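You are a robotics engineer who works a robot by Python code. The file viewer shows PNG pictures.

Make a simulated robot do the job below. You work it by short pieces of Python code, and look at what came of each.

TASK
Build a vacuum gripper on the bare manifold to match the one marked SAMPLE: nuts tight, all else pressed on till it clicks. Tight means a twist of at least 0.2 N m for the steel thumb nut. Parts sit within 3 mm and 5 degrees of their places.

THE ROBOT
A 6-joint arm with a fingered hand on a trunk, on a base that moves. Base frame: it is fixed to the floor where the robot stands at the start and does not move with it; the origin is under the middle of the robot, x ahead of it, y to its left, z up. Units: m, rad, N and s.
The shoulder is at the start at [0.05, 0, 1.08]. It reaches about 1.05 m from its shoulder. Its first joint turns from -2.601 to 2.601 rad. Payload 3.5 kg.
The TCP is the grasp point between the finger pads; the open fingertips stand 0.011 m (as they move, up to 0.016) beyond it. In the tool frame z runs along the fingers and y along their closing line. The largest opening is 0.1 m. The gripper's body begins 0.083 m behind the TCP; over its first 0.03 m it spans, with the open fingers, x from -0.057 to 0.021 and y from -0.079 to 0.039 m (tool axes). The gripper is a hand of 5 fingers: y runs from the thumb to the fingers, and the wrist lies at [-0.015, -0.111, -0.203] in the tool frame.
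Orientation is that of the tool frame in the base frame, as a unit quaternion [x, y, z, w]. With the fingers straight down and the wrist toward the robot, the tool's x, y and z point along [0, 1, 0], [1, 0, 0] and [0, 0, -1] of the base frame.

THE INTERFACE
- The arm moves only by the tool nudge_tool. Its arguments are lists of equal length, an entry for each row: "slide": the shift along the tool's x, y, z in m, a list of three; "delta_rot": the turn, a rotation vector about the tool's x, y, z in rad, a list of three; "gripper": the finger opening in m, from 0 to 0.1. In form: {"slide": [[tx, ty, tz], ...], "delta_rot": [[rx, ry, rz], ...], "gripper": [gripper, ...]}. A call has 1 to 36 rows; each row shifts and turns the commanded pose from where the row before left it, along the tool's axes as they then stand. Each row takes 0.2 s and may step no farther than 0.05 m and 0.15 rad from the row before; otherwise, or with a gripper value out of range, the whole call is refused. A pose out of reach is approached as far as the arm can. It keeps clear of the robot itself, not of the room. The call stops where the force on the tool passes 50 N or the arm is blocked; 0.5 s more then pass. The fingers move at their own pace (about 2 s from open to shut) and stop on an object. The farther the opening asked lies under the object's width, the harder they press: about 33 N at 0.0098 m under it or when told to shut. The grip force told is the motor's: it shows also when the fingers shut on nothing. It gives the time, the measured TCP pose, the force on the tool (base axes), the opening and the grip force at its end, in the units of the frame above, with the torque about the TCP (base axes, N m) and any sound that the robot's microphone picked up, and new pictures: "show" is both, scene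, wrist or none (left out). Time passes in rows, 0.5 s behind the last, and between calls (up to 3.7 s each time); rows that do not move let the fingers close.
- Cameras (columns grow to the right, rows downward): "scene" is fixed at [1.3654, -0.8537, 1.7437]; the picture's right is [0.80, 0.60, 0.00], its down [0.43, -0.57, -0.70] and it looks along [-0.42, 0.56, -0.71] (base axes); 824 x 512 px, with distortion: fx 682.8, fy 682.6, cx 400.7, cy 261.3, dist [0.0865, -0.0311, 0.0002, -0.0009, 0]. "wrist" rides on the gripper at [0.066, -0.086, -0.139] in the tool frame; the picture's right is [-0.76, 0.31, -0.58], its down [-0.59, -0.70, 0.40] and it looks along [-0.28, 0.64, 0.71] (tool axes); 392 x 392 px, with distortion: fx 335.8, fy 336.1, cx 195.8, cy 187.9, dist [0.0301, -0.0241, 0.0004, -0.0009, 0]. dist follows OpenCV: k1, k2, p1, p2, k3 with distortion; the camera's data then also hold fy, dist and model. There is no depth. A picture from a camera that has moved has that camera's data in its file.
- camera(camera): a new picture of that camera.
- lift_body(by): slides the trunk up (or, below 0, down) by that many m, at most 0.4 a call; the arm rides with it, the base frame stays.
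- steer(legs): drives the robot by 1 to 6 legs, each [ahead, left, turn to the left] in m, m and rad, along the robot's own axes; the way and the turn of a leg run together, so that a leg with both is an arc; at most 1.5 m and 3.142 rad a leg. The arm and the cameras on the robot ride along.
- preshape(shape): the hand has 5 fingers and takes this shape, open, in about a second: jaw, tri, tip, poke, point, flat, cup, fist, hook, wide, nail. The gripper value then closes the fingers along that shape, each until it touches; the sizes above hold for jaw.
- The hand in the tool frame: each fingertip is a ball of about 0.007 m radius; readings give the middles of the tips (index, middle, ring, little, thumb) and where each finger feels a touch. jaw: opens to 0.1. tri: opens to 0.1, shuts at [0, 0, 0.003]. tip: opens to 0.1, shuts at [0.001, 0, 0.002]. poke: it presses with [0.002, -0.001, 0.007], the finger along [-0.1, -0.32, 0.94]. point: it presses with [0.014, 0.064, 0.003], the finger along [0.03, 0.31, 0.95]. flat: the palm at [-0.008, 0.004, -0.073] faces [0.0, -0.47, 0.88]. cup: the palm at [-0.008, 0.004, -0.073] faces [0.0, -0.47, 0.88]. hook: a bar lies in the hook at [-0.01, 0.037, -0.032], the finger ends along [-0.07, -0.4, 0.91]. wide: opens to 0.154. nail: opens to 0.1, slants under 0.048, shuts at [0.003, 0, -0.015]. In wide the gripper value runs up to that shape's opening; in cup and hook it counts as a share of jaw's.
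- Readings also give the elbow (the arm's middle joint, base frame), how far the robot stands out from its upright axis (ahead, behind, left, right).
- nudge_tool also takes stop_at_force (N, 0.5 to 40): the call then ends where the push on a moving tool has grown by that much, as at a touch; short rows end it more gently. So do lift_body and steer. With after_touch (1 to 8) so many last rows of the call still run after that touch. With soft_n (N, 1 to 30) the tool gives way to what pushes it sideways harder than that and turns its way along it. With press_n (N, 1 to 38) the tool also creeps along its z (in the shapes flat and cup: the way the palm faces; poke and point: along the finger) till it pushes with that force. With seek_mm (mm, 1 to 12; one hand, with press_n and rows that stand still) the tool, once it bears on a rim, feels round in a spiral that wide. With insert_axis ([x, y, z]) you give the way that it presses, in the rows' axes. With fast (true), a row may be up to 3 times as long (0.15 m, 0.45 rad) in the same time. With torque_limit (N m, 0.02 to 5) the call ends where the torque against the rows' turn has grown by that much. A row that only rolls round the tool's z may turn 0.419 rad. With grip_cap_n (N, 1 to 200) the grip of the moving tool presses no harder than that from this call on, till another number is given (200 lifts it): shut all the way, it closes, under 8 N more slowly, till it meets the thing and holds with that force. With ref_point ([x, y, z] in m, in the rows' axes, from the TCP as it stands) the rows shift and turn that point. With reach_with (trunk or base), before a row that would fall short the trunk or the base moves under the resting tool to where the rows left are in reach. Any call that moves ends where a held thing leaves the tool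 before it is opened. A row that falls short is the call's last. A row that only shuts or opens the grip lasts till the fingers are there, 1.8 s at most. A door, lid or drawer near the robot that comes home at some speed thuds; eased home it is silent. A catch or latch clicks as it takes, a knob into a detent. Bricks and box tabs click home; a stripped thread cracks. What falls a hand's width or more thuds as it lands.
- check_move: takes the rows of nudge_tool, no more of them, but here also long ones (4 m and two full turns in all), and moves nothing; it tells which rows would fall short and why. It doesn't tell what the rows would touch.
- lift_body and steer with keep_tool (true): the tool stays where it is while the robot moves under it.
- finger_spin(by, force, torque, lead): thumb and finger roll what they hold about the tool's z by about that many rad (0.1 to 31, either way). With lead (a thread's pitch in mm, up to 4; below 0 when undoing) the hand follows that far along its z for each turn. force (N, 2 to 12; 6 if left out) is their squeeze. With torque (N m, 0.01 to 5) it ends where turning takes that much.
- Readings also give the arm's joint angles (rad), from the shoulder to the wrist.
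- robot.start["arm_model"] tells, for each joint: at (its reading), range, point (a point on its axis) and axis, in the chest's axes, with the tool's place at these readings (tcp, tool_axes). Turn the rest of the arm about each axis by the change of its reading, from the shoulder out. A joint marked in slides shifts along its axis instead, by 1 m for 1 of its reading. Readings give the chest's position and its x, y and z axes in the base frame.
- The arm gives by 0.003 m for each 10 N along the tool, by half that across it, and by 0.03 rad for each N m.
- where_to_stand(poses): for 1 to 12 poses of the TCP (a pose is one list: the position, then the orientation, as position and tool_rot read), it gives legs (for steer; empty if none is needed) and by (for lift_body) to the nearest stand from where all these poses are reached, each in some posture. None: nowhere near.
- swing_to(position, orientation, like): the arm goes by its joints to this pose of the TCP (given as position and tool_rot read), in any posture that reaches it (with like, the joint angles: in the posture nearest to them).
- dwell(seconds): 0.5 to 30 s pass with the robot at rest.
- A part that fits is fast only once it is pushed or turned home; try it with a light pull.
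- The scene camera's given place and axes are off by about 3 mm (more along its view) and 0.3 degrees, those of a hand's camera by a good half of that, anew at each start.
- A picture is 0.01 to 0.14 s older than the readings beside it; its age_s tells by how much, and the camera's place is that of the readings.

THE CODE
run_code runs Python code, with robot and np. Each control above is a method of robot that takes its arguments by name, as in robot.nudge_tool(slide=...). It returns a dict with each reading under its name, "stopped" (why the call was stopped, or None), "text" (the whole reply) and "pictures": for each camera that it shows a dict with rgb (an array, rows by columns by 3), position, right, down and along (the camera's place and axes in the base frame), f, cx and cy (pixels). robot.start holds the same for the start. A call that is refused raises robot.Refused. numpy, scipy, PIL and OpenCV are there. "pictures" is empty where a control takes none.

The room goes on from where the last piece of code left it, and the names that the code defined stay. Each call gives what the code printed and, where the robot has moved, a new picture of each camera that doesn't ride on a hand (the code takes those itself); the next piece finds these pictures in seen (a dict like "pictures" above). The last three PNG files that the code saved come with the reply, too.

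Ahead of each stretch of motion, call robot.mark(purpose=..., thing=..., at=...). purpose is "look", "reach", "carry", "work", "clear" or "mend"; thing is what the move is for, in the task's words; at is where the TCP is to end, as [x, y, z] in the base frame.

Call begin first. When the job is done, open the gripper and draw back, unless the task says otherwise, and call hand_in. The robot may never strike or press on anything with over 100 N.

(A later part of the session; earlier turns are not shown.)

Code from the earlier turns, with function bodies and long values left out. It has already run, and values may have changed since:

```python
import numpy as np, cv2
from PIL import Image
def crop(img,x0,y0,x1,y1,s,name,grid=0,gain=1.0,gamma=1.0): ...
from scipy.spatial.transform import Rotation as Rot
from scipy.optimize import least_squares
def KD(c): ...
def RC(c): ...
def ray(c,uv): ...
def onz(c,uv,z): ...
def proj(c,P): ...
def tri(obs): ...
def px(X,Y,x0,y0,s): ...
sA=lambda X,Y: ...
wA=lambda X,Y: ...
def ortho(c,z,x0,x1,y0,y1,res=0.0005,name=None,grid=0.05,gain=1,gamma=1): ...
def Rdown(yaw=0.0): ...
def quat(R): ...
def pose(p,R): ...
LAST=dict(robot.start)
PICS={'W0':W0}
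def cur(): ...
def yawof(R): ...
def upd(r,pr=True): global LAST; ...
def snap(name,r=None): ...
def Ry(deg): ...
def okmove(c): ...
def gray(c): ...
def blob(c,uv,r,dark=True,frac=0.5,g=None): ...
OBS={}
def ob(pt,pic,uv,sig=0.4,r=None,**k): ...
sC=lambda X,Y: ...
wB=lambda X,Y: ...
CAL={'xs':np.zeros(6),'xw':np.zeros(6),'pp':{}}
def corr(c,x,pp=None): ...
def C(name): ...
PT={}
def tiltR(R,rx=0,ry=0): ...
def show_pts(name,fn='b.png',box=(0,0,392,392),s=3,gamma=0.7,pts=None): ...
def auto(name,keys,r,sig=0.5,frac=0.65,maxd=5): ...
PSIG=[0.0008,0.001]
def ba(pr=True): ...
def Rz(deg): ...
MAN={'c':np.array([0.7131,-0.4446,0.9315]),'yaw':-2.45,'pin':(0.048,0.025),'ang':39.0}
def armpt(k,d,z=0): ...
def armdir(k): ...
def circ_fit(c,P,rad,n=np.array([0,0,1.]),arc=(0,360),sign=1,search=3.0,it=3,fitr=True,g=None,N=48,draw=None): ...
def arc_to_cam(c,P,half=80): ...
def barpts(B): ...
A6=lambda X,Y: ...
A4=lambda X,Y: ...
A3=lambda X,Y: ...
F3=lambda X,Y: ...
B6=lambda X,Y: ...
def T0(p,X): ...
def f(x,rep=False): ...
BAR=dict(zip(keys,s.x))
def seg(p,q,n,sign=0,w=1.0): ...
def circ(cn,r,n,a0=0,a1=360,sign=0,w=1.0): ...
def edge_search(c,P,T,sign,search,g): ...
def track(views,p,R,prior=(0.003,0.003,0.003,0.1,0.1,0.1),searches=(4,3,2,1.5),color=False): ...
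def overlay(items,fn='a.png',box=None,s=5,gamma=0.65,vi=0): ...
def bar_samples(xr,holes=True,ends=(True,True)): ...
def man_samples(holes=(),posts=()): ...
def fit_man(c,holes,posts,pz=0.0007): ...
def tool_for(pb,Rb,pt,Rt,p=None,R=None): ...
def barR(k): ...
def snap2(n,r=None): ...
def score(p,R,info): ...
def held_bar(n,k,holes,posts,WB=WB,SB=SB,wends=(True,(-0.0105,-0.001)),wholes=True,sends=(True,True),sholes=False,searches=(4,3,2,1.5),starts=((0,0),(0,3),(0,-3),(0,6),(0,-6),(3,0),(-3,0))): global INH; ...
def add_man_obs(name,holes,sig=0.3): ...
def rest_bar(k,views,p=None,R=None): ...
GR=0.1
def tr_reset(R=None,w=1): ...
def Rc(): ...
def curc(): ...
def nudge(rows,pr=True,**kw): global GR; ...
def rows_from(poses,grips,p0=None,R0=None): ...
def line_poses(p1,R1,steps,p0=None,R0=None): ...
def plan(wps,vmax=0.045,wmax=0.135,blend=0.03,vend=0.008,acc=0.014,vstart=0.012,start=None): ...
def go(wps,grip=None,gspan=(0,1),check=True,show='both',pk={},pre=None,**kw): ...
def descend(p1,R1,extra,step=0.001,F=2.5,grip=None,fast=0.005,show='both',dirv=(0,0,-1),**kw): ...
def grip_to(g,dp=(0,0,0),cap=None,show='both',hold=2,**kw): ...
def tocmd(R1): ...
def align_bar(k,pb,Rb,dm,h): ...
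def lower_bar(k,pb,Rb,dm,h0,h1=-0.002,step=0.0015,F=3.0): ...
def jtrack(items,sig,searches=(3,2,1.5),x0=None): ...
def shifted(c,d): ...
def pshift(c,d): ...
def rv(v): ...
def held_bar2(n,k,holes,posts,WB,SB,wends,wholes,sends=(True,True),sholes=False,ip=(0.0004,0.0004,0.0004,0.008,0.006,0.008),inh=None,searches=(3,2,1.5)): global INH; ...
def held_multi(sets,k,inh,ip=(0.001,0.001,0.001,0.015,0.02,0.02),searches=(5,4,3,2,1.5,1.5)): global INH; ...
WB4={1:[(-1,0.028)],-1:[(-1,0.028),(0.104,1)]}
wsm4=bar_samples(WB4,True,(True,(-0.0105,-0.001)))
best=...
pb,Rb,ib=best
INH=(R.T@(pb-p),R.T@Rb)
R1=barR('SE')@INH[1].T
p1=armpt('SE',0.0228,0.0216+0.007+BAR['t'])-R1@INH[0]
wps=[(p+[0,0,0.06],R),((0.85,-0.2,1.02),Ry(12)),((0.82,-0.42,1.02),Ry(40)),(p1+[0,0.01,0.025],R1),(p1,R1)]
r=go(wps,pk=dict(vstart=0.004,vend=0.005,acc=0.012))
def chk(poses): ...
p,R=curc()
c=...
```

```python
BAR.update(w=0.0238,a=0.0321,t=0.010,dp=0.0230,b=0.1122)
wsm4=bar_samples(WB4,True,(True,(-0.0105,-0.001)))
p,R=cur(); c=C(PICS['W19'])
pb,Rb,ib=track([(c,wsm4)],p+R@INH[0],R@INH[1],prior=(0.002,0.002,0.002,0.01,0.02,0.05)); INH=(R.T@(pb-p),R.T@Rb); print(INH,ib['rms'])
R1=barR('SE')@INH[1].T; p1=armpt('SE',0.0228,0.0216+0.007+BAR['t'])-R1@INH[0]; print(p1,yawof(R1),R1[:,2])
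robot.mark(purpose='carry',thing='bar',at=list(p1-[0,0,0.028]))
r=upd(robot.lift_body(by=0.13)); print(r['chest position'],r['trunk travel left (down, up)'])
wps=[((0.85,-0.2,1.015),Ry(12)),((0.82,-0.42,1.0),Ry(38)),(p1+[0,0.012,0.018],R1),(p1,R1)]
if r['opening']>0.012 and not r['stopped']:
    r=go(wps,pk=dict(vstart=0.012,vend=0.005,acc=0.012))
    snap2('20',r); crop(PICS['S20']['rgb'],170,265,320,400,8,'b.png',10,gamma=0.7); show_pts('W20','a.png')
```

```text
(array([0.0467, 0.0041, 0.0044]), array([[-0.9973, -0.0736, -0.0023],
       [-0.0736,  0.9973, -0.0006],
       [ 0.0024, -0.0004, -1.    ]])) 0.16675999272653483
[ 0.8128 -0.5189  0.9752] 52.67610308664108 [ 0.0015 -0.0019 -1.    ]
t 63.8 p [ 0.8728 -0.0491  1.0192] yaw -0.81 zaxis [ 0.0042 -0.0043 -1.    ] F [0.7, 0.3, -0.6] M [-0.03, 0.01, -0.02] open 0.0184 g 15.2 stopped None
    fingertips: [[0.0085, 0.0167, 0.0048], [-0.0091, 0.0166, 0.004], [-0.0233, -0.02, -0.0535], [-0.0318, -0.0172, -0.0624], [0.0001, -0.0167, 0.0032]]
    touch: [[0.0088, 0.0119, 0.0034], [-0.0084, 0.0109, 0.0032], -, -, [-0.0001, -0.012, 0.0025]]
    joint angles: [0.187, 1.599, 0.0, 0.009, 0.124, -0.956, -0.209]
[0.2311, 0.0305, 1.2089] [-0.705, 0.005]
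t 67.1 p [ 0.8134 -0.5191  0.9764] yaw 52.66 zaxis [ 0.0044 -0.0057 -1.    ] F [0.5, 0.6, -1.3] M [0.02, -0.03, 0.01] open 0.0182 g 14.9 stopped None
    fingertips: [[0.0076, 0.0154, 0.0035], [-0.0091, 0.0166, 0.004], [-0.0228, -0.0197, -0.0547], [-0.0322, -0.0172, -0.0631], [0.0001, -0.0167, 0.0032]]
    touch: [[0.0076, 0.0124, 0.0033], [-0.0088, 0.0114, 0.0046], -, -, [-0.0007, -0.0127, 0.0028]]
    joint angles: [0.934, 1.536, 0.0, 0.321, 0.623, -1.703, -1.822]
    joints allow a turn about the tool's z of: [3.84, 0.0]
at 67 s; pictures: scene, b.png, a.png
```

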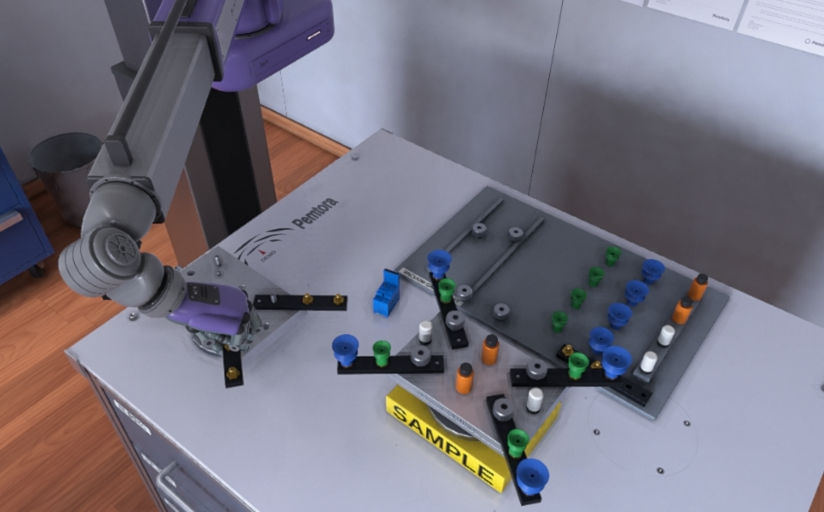

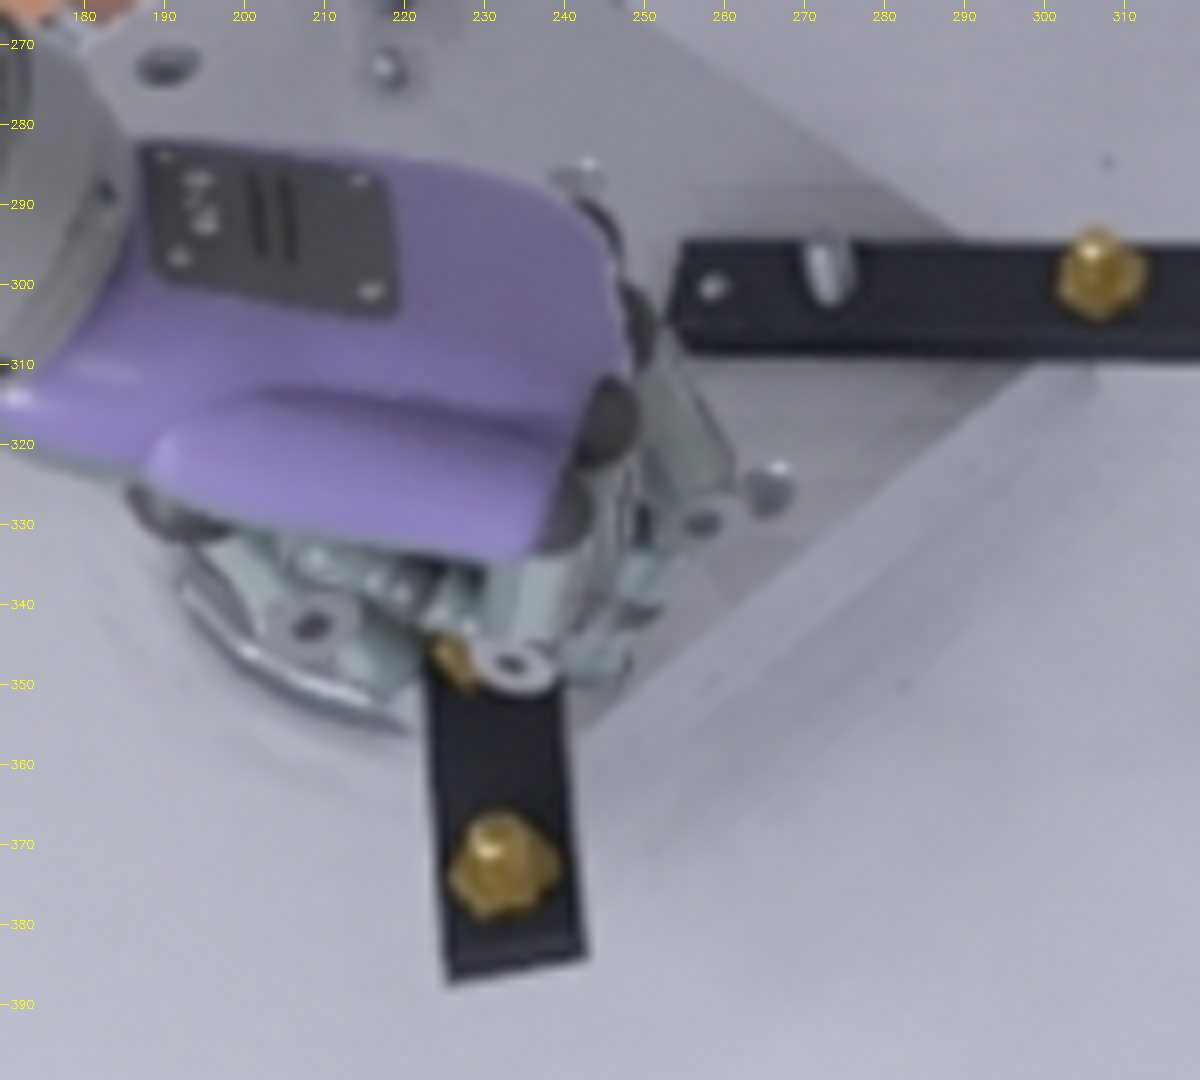

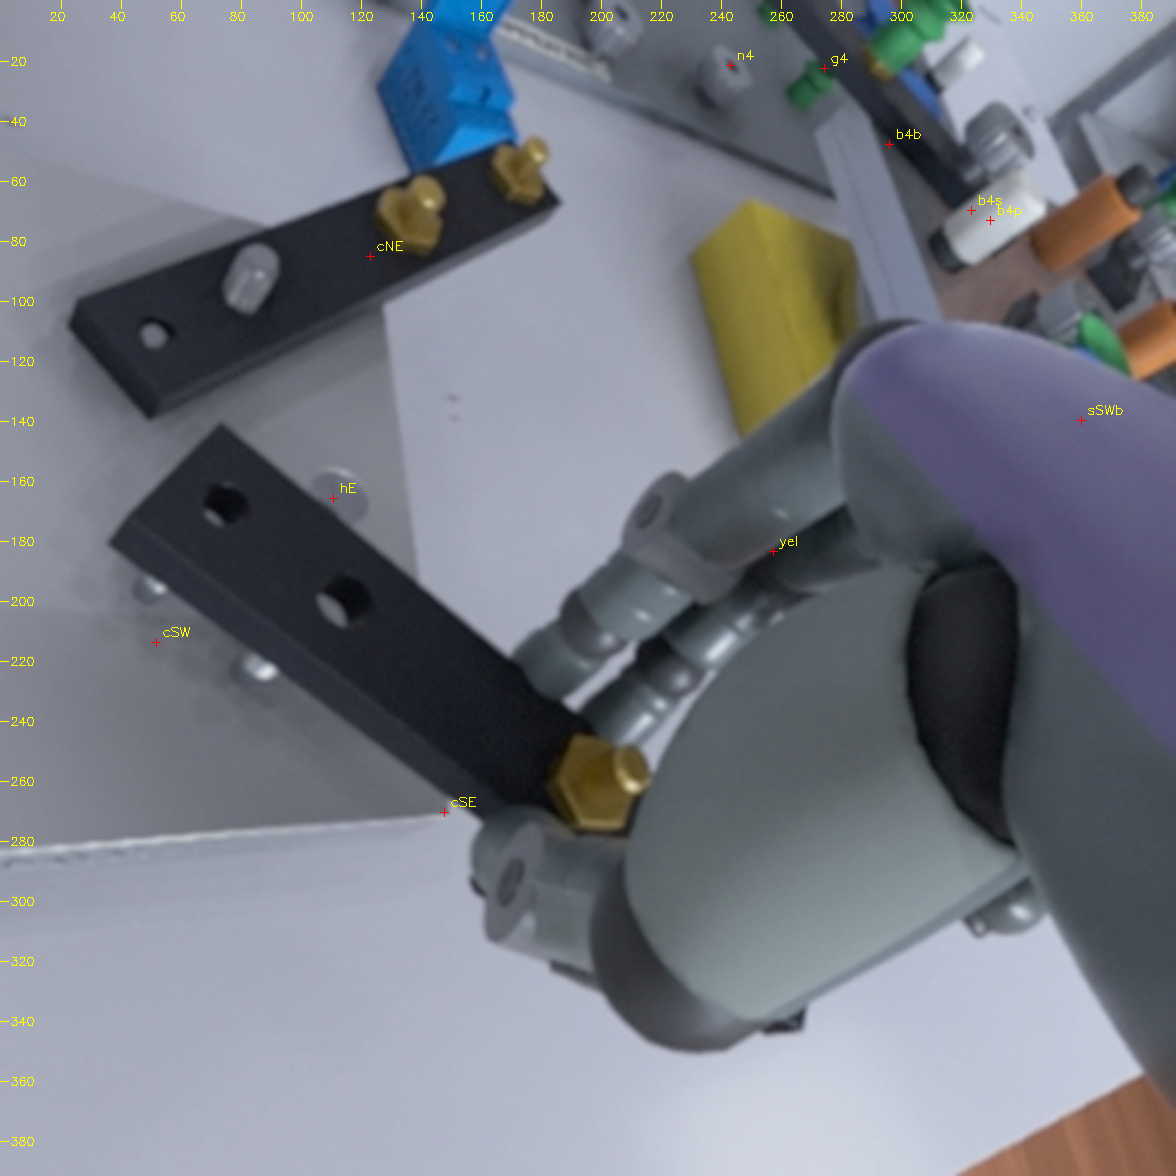

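```python
c=C('W10'); g=gray(c).astype(np.float32); Rm=Rz(MAN['yaw'])
def edge_off(c,S_,nv,pm=None,Rm=None,search=3):
    pm=MAN['c'] if pm is None else pm; Rm=Rz(MAN['yaw']) if Rm is None else Rm
    P=np.array([x[0] for x in S_])@Rm.T+pm; T=np.array([x[1] for x in S_])@Rm.T
    uv,un,ww=edge_search(c,P,T,np.zeros(len(P)),search,gray(c).astype(np.float32)); k=((proj(c,P+Rm@np.array(nv)*1e-3)-proj(c,P))*un).sum(1)
    return np.round(((uv-proj(c,P))*un).sum(1)/k,1)
print('E',edge_off(c,seg((0.105,-0.06,0),(0.105,0.05,0),10),(1,0,0))); print('S',edge_off(c,seg((-0.04,-0.07,0),(0.1,-0.07,0),10),(0,-1,0)))
c=C('W20')
print('E',edge_off(c,seg((0.105,-0.01,0),(0.105,0.04,0),10),(1,0,0))); print('S',edge_off(c,seg((0.03,-0.07,0),(0.1,-0.07,0),10),(0,-1,0)))
def msm(c,p,R):
    v=R.T@(c['position']-p); a=np.degrees(np.arctan2(v[1],v[0]-0.0878))+180
    return circ((0.0878,0,0),0.0064,20,a-80,a+80,sign=0)+man_samples([],['SEs','SEp'])(c,p,R)
ssm=bar_samples({1:[(0.07,1)],-1:[(0.07,1)]},False,(False,True))
wsm4b=bar_samples({1:[(-1,0.028)],-1:[(-1,0.028),(0.106,1)]},True,(True,(-0.0105,-0.004)))
pb,Rb,dm=held_multi([dict(n='20',w=wsm4b,s=ssm,m=msm)],'SE',INH,searches=(3,2,1.5,1.5))
c=shifted(C(PICS['W20']),-dm); im=crop(c['rgb'],20,70,160,240,7,'c.png',10,gamma=0.8)
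for k in('SE','NE'):
    for d,rr,h in((0,0.0028,0.0078),(0.0228,0.0036,0.0216)):
        for z in(0,h):
            for a in np.linspace(0,6.28,24):
                u,v=proj(c,armpt(k,d,z)+rr*np.array([np.cos(a),np.sin(a),0]))[0]; cv2.circle(im,(int((u-20+.5)*7),int((v-70+.5)*7)),1,(255,0,0),-1)
Image.fromarray(im).save('c.png')
```

```text
E [-0.2  0.  -0.1 -0.3  0.2  0.   0.  -0.1  0.   2.7]
S [-0.1  0.  -0.1  0.   0.2  0.6 -1.6 -1.5 -1.1 -1.2]
E [1.  0.9 1.  1.1 1.2 1.2 1.  1.  0.9 1.1]
S [-1.2 -1.2 -1.1 -1.2 -1.3 -1.3 -1.1 -1.  -1.  -1. ]
hand offsets [-0.7  0.1 -0.3] in hand [45.1  4.8  4.1] change [-1.6  0.7 -0.3] [ 0.4  0.1 -0.3] sd [ 0.2  0.4  0.6 13.6  7.6  6. ]
stud hole bottom - post foot (along,across,up) mm [ 1.5   0.55 29.63]
pin hole bottom - post foot (along,across,up) mm [ 1.3   0.45 29.55]
rot err deg [-0.48 -0.19  0.27]
at 67 s; pictures: a.png, b.png, c.png
```

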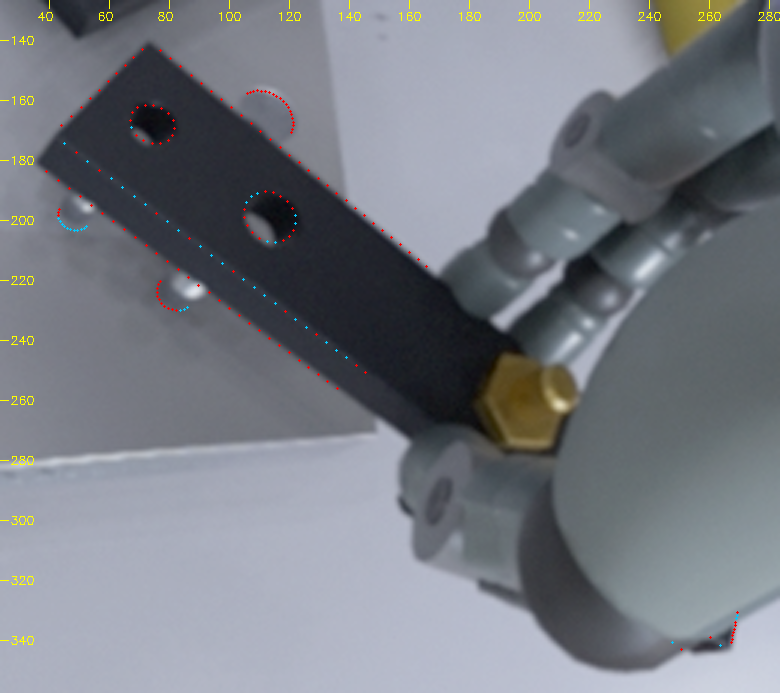

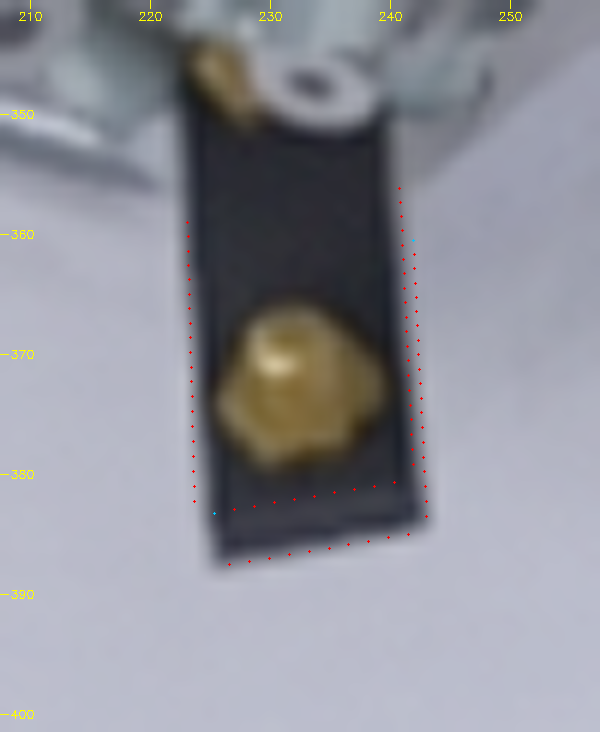

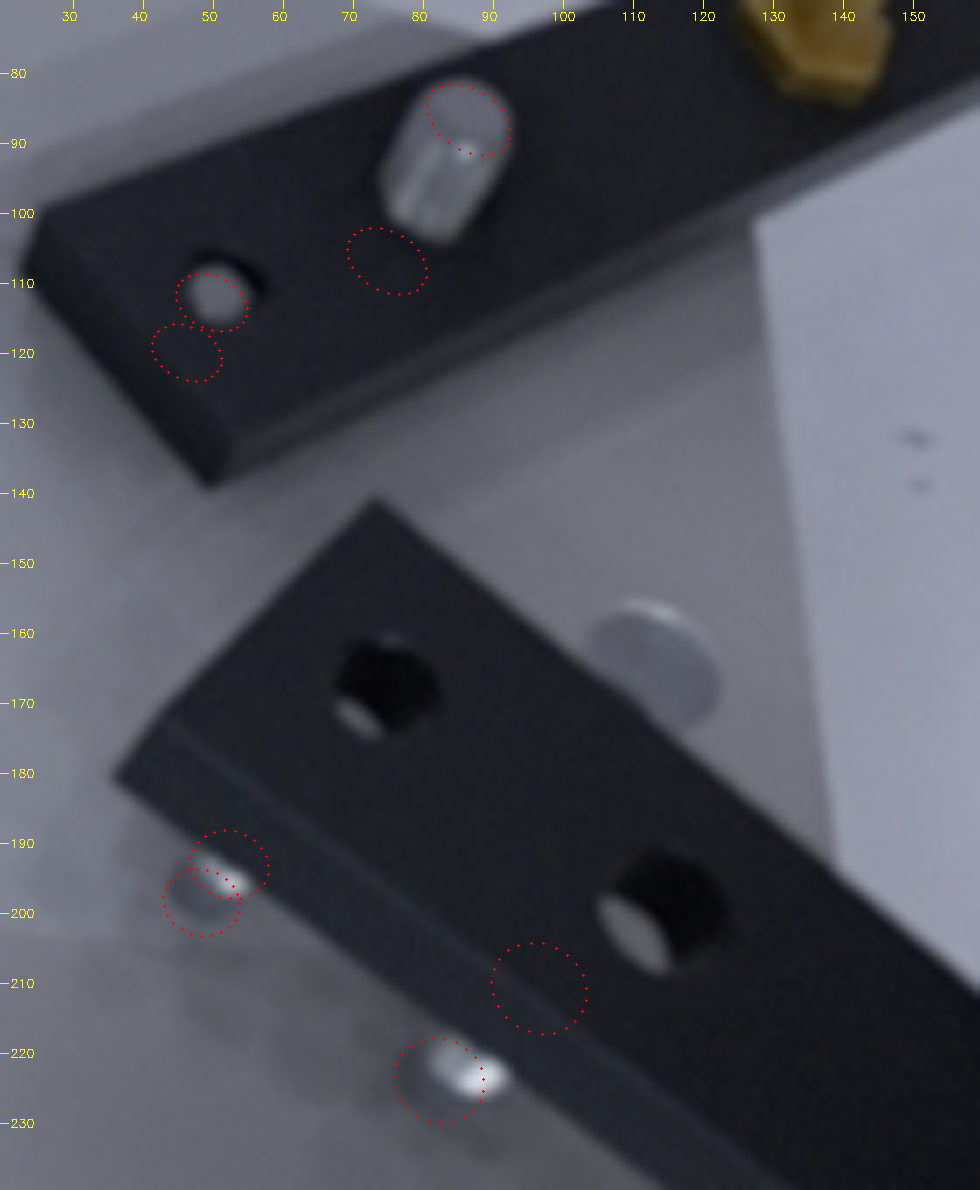

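```python
for k,c in PICS.items():
    if k[0]=='W':
        Rr=c['Rt'].T@RC(c); 
        if k=='W0': Rr0=Rr
        print(k,np.round(c['Rt'].T@(c['position']-c['tcp'])*1000,1),np.round(Rot.from_matrix(Rr@Rr0.T).as_rotvec()*1000,1),c['age_s'])
for n in('W19','W20'):
    c=C(PICS[n]); p,R=PICS[n]['tcp'],PICS[n]['Rt']
    print(n,proj(c,[p+R@[0.0467,0.0041,0.0044],p+R@[0.0451,0.0048,0.0041]]))
```

```text
W0 [  66.5  -85.6 -139.5] [0. 0. 0.] 0.027
W1 [  66.2  -86.8 -140. ] [ 0.9 -0.7 -1.1] 0.044
W2 [  66.7  -85.3 -139.9] [-0.4 -1.2  0.1] 0.046
W3 [  66.1  -86.7 -139. ] [-0.2 -0.8  0.3] 0.023
W4 [  64.3  -85.2 -139.8] [ 0.2 -1.1  0.6] 0.038
W5 [  64.   -86.5 -139.8] [ 2.1 -2.   0.1] 0.053
W5b [  64.   -86.5 -139.8] [ 2.1 -2.5 -0.4] 0.029
W6 [  66.2  -86.3 -139.8] [-0.7 -0.8 -2.1] 0.055
W6b [  66.2  -86.3 -139.8] [-0.7 -0.8 -2.1] 0.055
W7 [  66.2  -86.9 -139.7] [-0.8  1.4 -2.7] 0.04
W8 [  66.6  -86.7 -139.8] [-0.5 -1.3  2.7] 0.038
W9 [  66.6  -87.2 -138.1] [ 3.3 -1.5 -0.5] 0.056
W10 [  66.4  -86.5 -139.4] [ 1.4 -2.4  0. ] 0.027
W11 [  65.7  -86.5 -138.7] [ 1.3 -3.7  0.6] 0.053
W12 [  68.5  -86.4 -138.7] [-0.6 -4.1  1.8] 0.055
W13 [  68.1  -84.5 -139.2] [ 1.5 -3.5  2. ] 0.037
W14 [  66.6  -85.1 -139.4] [ 1.2 -3.5  0.6] 0.034
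W15 [  65.8  -86.  -138.6] [ 0.7 -0.  -0.5] 0.038
W16 [  67.1  -85.3 -139.5] [1.2 0.2 1.7] 0.035
W17 [  66.1  -85.5 -139.2] [ 3.5 -0.1  0.2] 0.045
W18 [  66.9  -84.7 -140.4] [4.3 0.1 1. ] 0.044
W19 [  67.1  -84.8 -137.7] [ 0.8 -0.7  2. ] 0.025
W20 [  65.7  -84.6 -139.9] [ 1.2 -0.1  3. ] 0.044
W19 [[114.5561 198.0213]
 [118.2319 198.651 ]]
W20 [[110.0375 198.1826]
 [113.7128 198.8034]]
at 67 s; pictures: none, as the robot has not moved
```

```python
WK=[k for k in PICS if k[0]=='W' and k not in('W5b','W6b')]
MP=np.mean([PICS[k]['Rt'].T@(PICS[k]['position']-PICS[k]['tcp']) for k in WK],0)
MR=Rot.from_matrix(np.array([PICS[k]['Rt'].T@RC(PICS[k]) for k in WK])).mean().as_matrix(); print(MP*1000)
FUSED=[None,None,None]
def fuse(c):
    if 'raw' in c: return
    c['raw']=(c['position'].copy(),RC(c),c['tcp'].copy(),c['Rt'].copy())
    R=Rot.from_matrix(np.array([c['Rt'],RC(c)@MR.T])).mean(weights=[0.4,0.6]).as_matrix()
    p=0.5*(c['tcp']+c['position']-R@MP)
    c['tcp'],c['Rt']=p,R; c['position']=p+R@MP; c['right'],c['down'],c['along']=(R@MR).T
for k in PICS:
    if k[0]=='W': fuse(PICS[k])
def rawcur(): return np.array(LAST['position'],float),Rot.from_quat(LAST['tool_rot']).as_matrix()
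def cur():
    if FUSED[0] is LAST: return FUSED[1].copy(),FUSED[2].copy()
    return rawcur()
def snap(name,r=None):
    if r is None or 'wrist' not in r.get('pictures',{}): r=robot.camera(camera='wrist')
    c=r['pictures']['wrist']; c['tcp'],c['Rt']=rawcur(); c['tips']=np.array(LAST['fingertips']); fuse(c); PICS[name]=c
    FUSED[:]=[LAST,c['tcp'],c['Rt']]; return c
FUSED[:]=[LAST,PICS['W20']['tcp'],PICS['W20']['Rt']]
PSIG[:]=[0.0005,0.001]; CAL['pp']={}
ba(['hW','hE','hN','hS','b3p','n1','n2','n4','g1','g4']); print({k:np.round(v*1000,1).tolist() for k,v in CAL['pp'].items()})
H=np.array([PT[k] for k in('hW','hE','hN','hS')]); cen=H.mean(0); v=H[1]-H[0]; yw=np.degrees(np.arctan2(v[1],v[0])); print(cen,yw); MAN.update(c=cen.copy(),yaw=yw)
p,R=PICS['W19']['tcp'],PICS['W19']['Rt']; pb,Rb,ib=track([(C(PICS['W19']),wsm4)],p+R@[0.046,0.003,0.0044],R@INH[1],prior=(0.002,0.002,0.002,0.01,0.02,0.05)); INH=(R.T@(pb-p),R.T@Rb); print(INH)
def msm(c,p,R):
    v=R.T@(c['position']-p); a=np.degrees(np.arctan2(v[1],v[0]-0.0878))+180
    sN=Rz(-MAN['yaw'])@(armpt('NE',0.0228,0.0212)-MAN['c']); v=v-sN; b=np.degrees(np.arctan2(v[1],v[0]))+180
    return circ((0.0878,0,0),0.0064,20,a-80,a+80,sign=0)+seg((0.105,-0.03,0),(0.105,0.03,0),20)+circ(sN,0.0036,14,b-85,b+85)
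wsm4c=lambda c,p,R:bar_samples({1:[(-1,0.028)],-1:[(-1,0.028),(0.106,1)]},False,(True,(-0.0105,-0.004)))(c,p,R)
pb,Rb,dm=held_multi([dict(n='20',w=wsm4c,s=ssm,m=msm)],'SE',INH,searches=(3,2,1.5,1.5))
c=shifted(C(PICS['W20']),-dm); im=crop(c['rgb'],20,70,160,240,7,'c.png',10,gamma=0.7)
def dots(im,c,P,box,s,col=(255,0,0)):
    for u,v in proj(c,P): cv2.circle(im,(int((u-box[0]+.5)*s),int((v-box[1]+.5)*s)),1,col,-1)
def ring(P,r,R=np.eye(3),n=24): a=np.linspace(0,2*np.pi,n,endpoint=False); return P+r*np.stack([np.cos(a),np.sin(a),0*a],1)@R.T
for k in('SE','NE'):
    for d,rr,h in((0,0.0028,0.0078),(0.0228,0.0036,0.0216)):
        for z in(0,h): dots(im,c,ring(armpt(k,d,z),rr),(20,70),7)
dots(im,c,ring(pb,0.0044,Rb),(20,70),7,(0,255,0)); dots(im,c,ring(pb+Rb@[-0.023,0,0],0.0034,Rb),(20,70),7,(0,255,0))
Image.fromarray(im).save('c.png')
```

```text
[  66.3507  -85.8558 -139.3432]
hW [ 0.626  -0.4411  0.9322] [0.5 0.5 1.1]
hN [ 0.7152 -0.4151  0.9322] [0.5 0.5 1.1]
hS [ 0.7126 -0.475   0.9322] [0.5 0.5 1.1]
hE [ 0.8017 -0.4489  0.9322] [0.6 0.5 1.1]
b3p [ 1.0827 -0.0446  0.8885] [0.5 0.4 0.9]
n1 [ 0.9244 -0.032   0.8991] [0.5 0.5 1.1]
n2 [ 0.9837 -0.0016  0.8993] [0.6 0.5 1.1]
n4 [ 1.0588 -0.1761  0.8992] [0.5 0.5 1. ]
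g4 [ 1.1435 -0.1413  0.9009] [0.5 0.6 1. ]
g1 [1.147  0.0481 0.9005] [0.8 0.6 1.2]
xs [ 0.2 -0.6  1.5  1.7  2.2  2.2] xw [-0.2  1.3  2.3  0.3  0.3  1.7] sd [0.8 0.7 0.8 1.4 1.6 1.7] cost 16.5
W6 [-0.4 -0.2 -0.1  0.   0.1  0.2]
W7 [ 0.4  0.2 -0.3  0.   0.1  0.1]
W8 [-0.2  0.1 -0.1 -0.  -0.  -0.1]
W9 [ 0.3 -0.5  0.3  0.  -0.1 -0.2]
{'W0': [-0.2, 0.1, -0.1, -0.0, 0.1, 0.2], 'W1': [0.5, 0.0, 0.4, 0.2, -0.7, 0.0], 'W10': [-0.2, 0.1, -0.1, -0.1, 0.3, -0.1], 'W11': [-0.4, -0.3, -0.3, -0.0, 0.2, -0.1], 'W17': [0.3, 0.1, -0.0, 0.0, 0.0, -0.2], 'W2': [-0.1, 0.2, 0.0, 0.2, -0.0, 0.1], 'W3': [-0.0, 0.3, -0.3, 0.1, 0.0, -0.3], 'W4': [0.1, -0.2, 0.6, -0.1, -0.0, 0.2], 'W6': [-0.4, -0.2, -0.1, 0.0, 0.1, 0.2], 'W7': [0.4, 0.2, -0.3, 0.0, 0.1, 0.1], 'W8': [-0.2, 0.1, -0.1, -0.0, -0.0, -0.1], 'W9': [0.3, -0.5, 0.3, 0.0, -0.1, -0.2]}
[ 0.7139 -0.445   0.9322] -2.5590385599310044
(array([0.0459, 0.0031, 0.0026]), array([[-0.9974, -0.0724, -0.0015],
       [-0.0724,  0.9974,  0.0011],
       [ 0.0014,  0.0012, -1.    ]]))
hand offsets [-0.3 -0.1 -0.2] in hand [45.6  3.1  3.3] change [-0.3  0.   0.7] [ 0.9  0.8 -0.7] sd [ 0.2  0.4  0.7 13.3  8.   6.4]
stud hole bottom - post foot (along,across,up) mm [ 1.49 -0.1  30.75]
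pin hole bottom - post foot (along,across,up) mm [ 1.3  -0.37 30.92]
rot err deg [-1.11  0.41  0.68]
at 67 s; pictures: a.png, b.png, c.png
```

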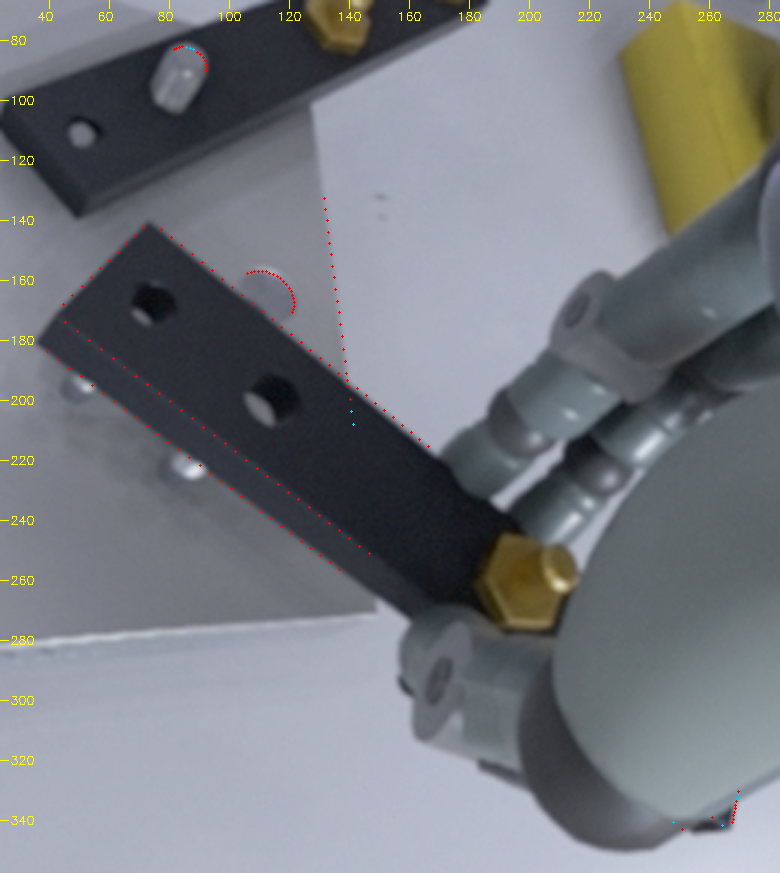

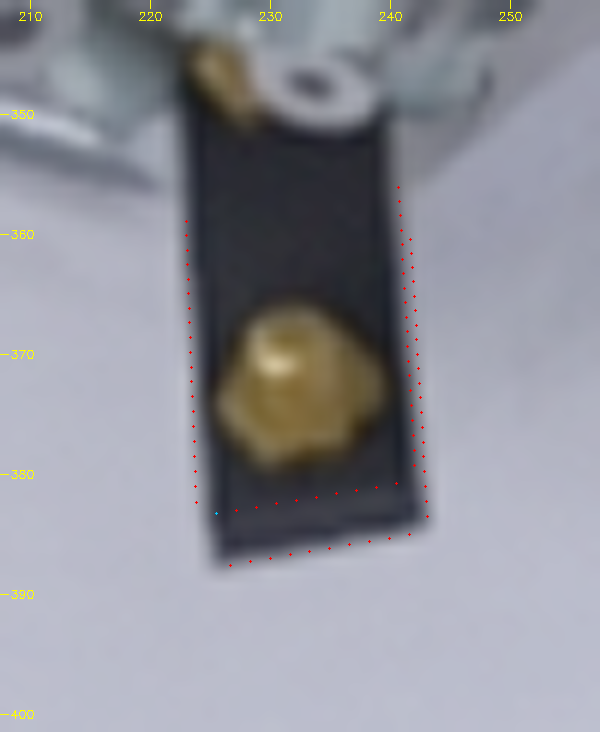

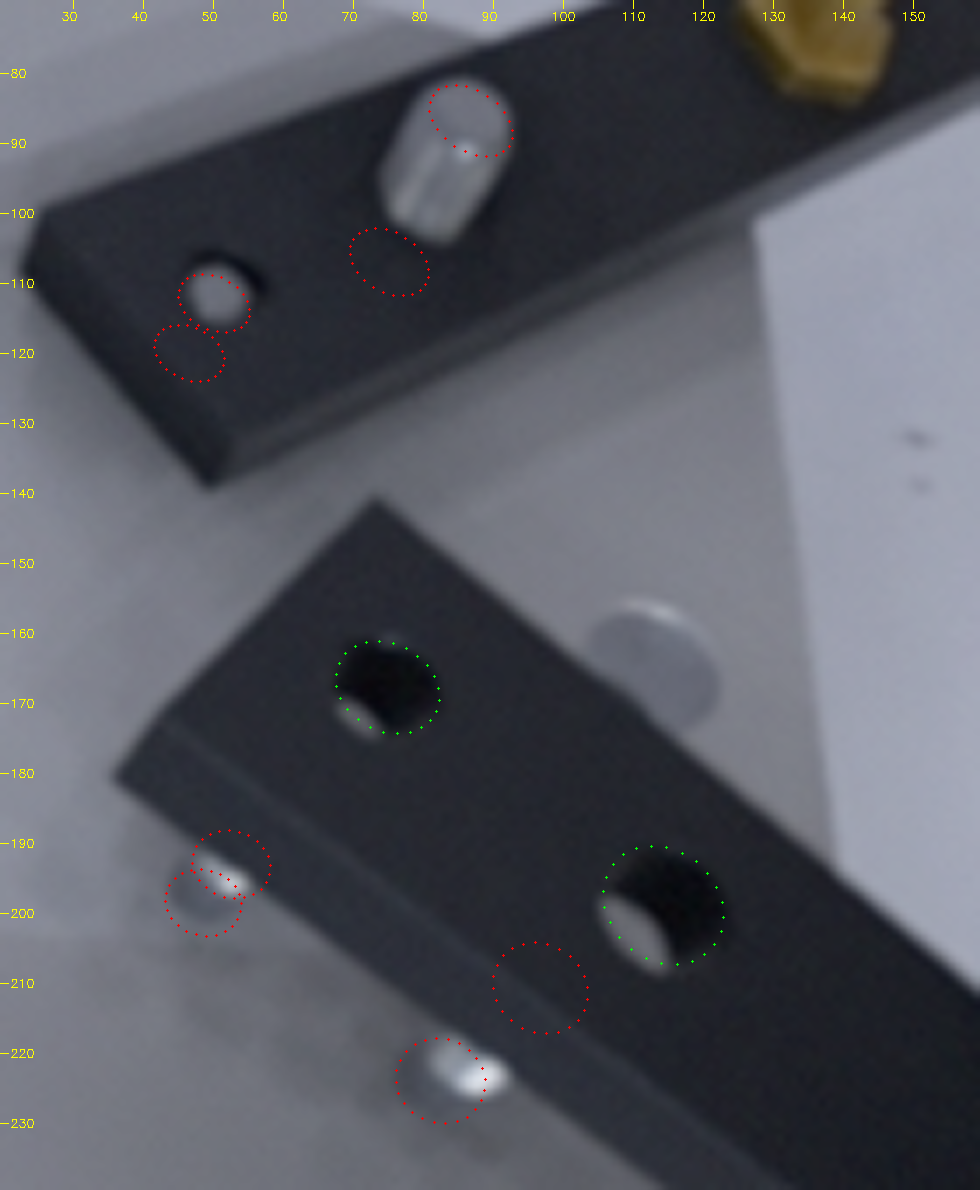

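```python
pb2=pb+barR('SE')@[0,-0.0003,0]
Rb2=Rb@rv([np.radians(0.7),0,0])
r=lower_bar('SE',pb2,Rb2,dm,0.0245)
snap2('21',r)
pb,Rb,dm=held_multi([dict(n='21',w=wsm4c,s=ssm,m=msm)],'SE',INH,searches=(4,3,2,1.5))
```

```text
seat expected at tcp z 0.9462399940898546
t 71.5 p [ 0.8111 -0.5183  0.9492] yaw 51.94 zaxis [ 0.012  -0.002  -0.9999] F [2.3, -0.4, 1.9] M [0.01, -0.06, 0.01] open 0.0179 g 14.6 stopped stopped in row 19: the force on the tool changed by as much as was asked; the commanded pose now lies on the row's line, as far along as the tool got
    fingertips: [[0.0076, 0.0154, 0.0035], [-0.0088, 0.0127, 0.003], [-0.0228, -0.0197, -0.0547], [-0.0322, -0.0172, -0.0631], [-0.0014, -0.016, 0.0021]]
    touch: [[0.0084, 0.0117, 0.0027], [-0.0078, 0.0103, 0.0058], -, -, [-0.0016, -0.0123, 0.0028]]
    joint angles: [0.937, 1.501, 0.0, 0.319, 0.63, -1.67, -1.84]
    joints allow a turn about the tool's z of: [3.84, -0.175]
    stopped in row 19: the force on the tool changed by as much as was asked; the commanded pose now lies on the row's line, as far along as the tool got
hand offsets [ 0.7  0.3 -0.2] in hand [45.3  3.8  3.4] change [-0.4  0.7  0.2] [-0.   0.5 -1. ] sd [ 0.4  0.5  0.8 14.2  9.4  7.9]
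stud hole bottom - post foot (along,across,up) mm [0.   0.81 3.  ]
pin hole bottom - post foot (along,across,up) mm [-0.19  0.34  3.32]
rot err deg [-0.7   0.79  1.17]
at 71 s; pictures: scene, a.png, b.png
```

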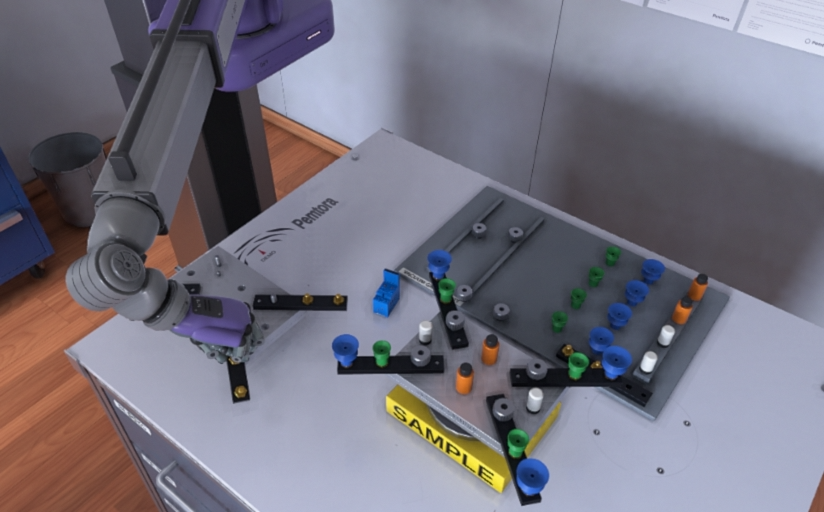

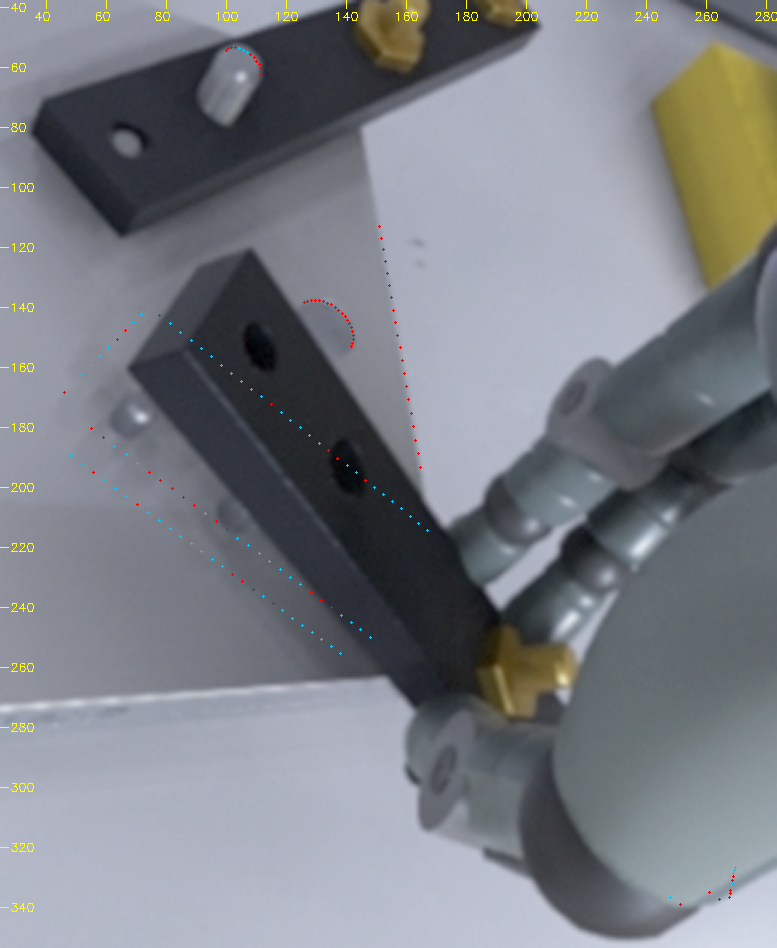

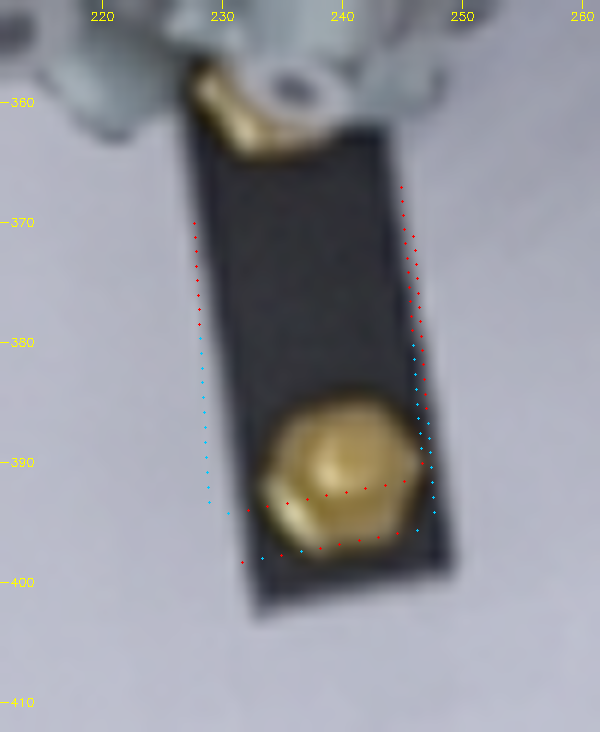

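```python
c=C(PICS['W21']); crop(c['rgb'],50,100,240,300,6,'c.png',10,gamma=0.5)
M=barpts(BAR); Fq=lambda X,Y:px(X,Y,25,38,3)
ow=dict(S=(140.5,193),P=(111,152.7),c1=(108,120.3),c2=(86,153.7),c3=(67.3,160.2),c4=(91,126.5),G=(212.5,260))
os_=dict(e2=(232.7,402.8),e4=(249.3,399),B=(240.5,389.5))
p,R=PICS['W21']['tcp'],PICS['W21']['Rt']; cs=C('S21')
def f(x):
    Rb=R@rv(x[3:6])@np.diag([-1.,1,-1]); pb=p+R@x[:3]
    return np.concatenate([(proj(c,np.array([M[k] for k in ow])@Rb.T+pb)-np.array(list(ow.values()))).ravel(),(proj(cs,np.array([M[k] for k in os_])@Rb.T+pb)-np.array(list(os_.values()))).ravel()])
s=least_squares(f,[0.04,0.003,-0.015,0,0.4,0.07],x_scale=[1e-3]*3+[.02]*3,loss='soft_l1'); print(s.x,np.round(s.fun,1))
INH=(s.x[:3],rv(s.x[3:6])@np.diag([-1.,1,-1]))
wsm5=bar_samples({1:[(-1,0.028)],-1:[(-1,0.028)]},True,(True,False))
pb,Rb,dm=held_multi([dict(n='21',w=wsm5,s=ssm,m=msm)],'SE',INH,searches=(3,2,1.5))
```

```text
[ 0.0398  0.0015 -0.0152  0.1656  0.4608 -0.0259] [-0.1  0.3  0.4  0.7  1.  -0.8  0.  -0.1 -1.7  0.  -0.5 -0.2  0.4 -0.9 -0.5  0.8  0.1  1.3  0.1  1.5]
hand offsets [ 0.4 -0.1  0.3] in hand [ 39.8   1.9 -14.7] change [-0.1  0.4  0.5] [ 0.8 -0.4 -0.1] sd [0.2 0.4 0.6 8.9 9.1 7.4]
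stud hole bottom - post foot (along,across,up) mm [ 1.44 -3.23 22.79]
pin hole bottom - post foot (along,across,up) mm [ 3.49 -4.21 32.67]
rot err deg [-10.8   25.14   4.95]
at 71 s; pictures: c.png, a.png, b.png
```

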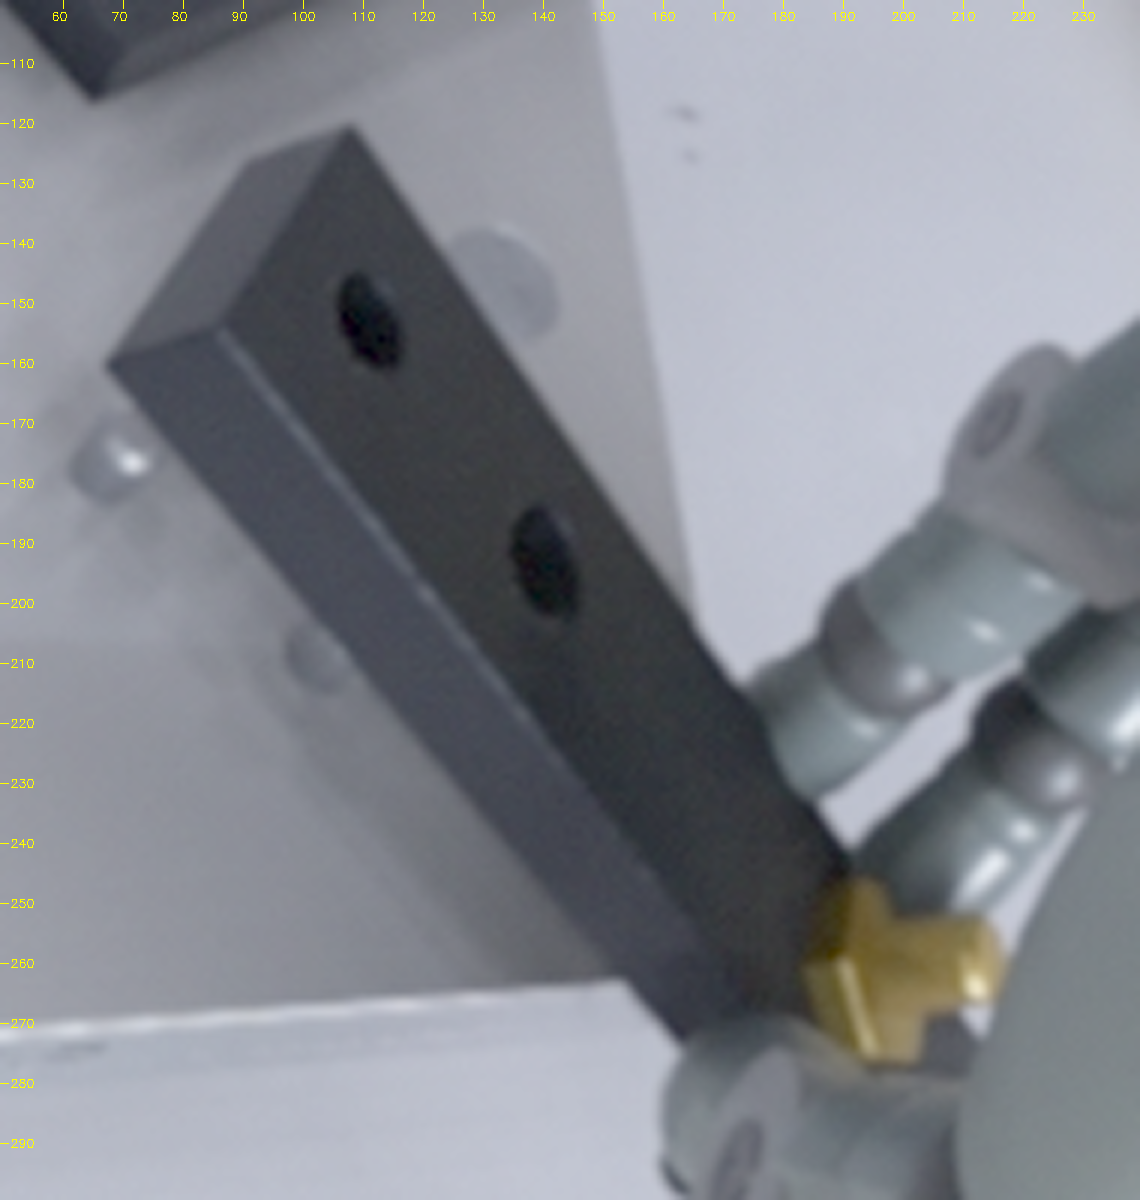

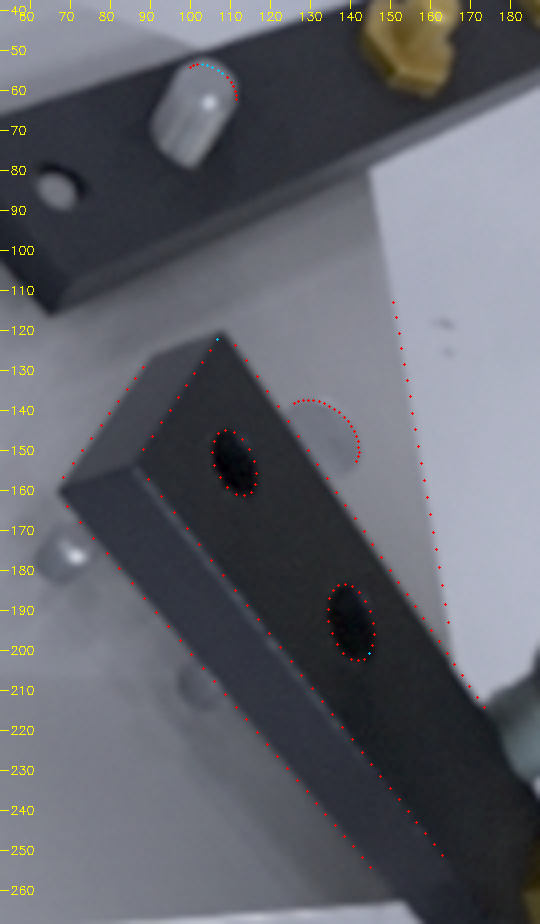

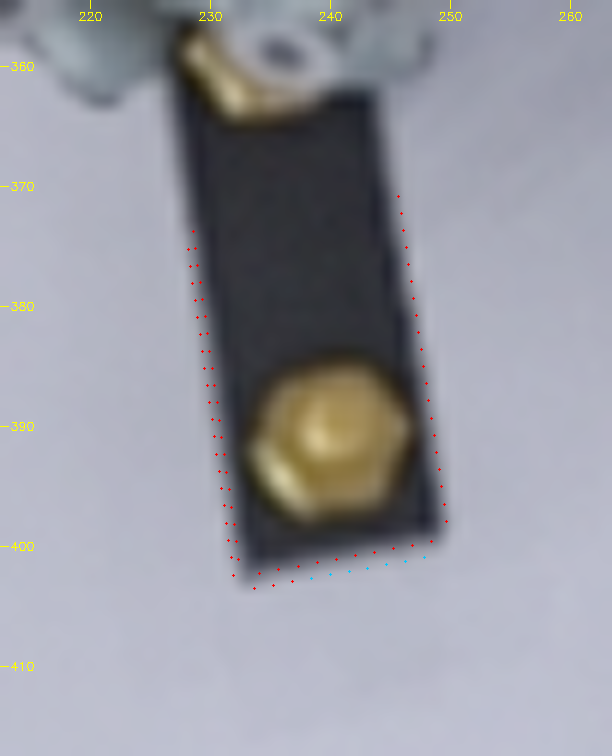

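```python
p,R=cur()
for t in np.array(LAST['fingertips'])[[0,1,4]]: print('tip in bar frame',np.round(Rb.T@(p-dm+R@t-pb)*1000,1))
for t in ([0.0084,0.0117,0.0027],[-0.0078,0.0103,0.0058],[-0.0016,-0.0123,0.0028]): print('touch in bar frame',np.round(Rb.T@(p-dm+R@np.array(t)-pb)*1000,1))
p1,R1=align_bar('SE',pb,Rb,dm,0.027); print(p1,yawof(R1),R1[:,2])
print(chk([(p+[0,0,0.008],Rc()),(p1,R1),(p1-[0,0,0.028],R1)]))
```

```text
tip in bar frame [36.7 14.3  0.2]
tip in bar frame [51.2 10.5  7.3]
tip in bar frame [ 44.7 -17.4  -0.2]
touch in bar frame [35.7 10.5 -0.1]
touch in bar frame [51.6  8.7  4. ]
touch in bar frame [ 45.1 -13.7  -0.1]
[ 0.8082 -0.5172  0.9728] 49.379386731428475 [ 0.4398 -0.1657 -0.8827]
(True, 'every row is in reach')
at 71 s; pictures: scene
```

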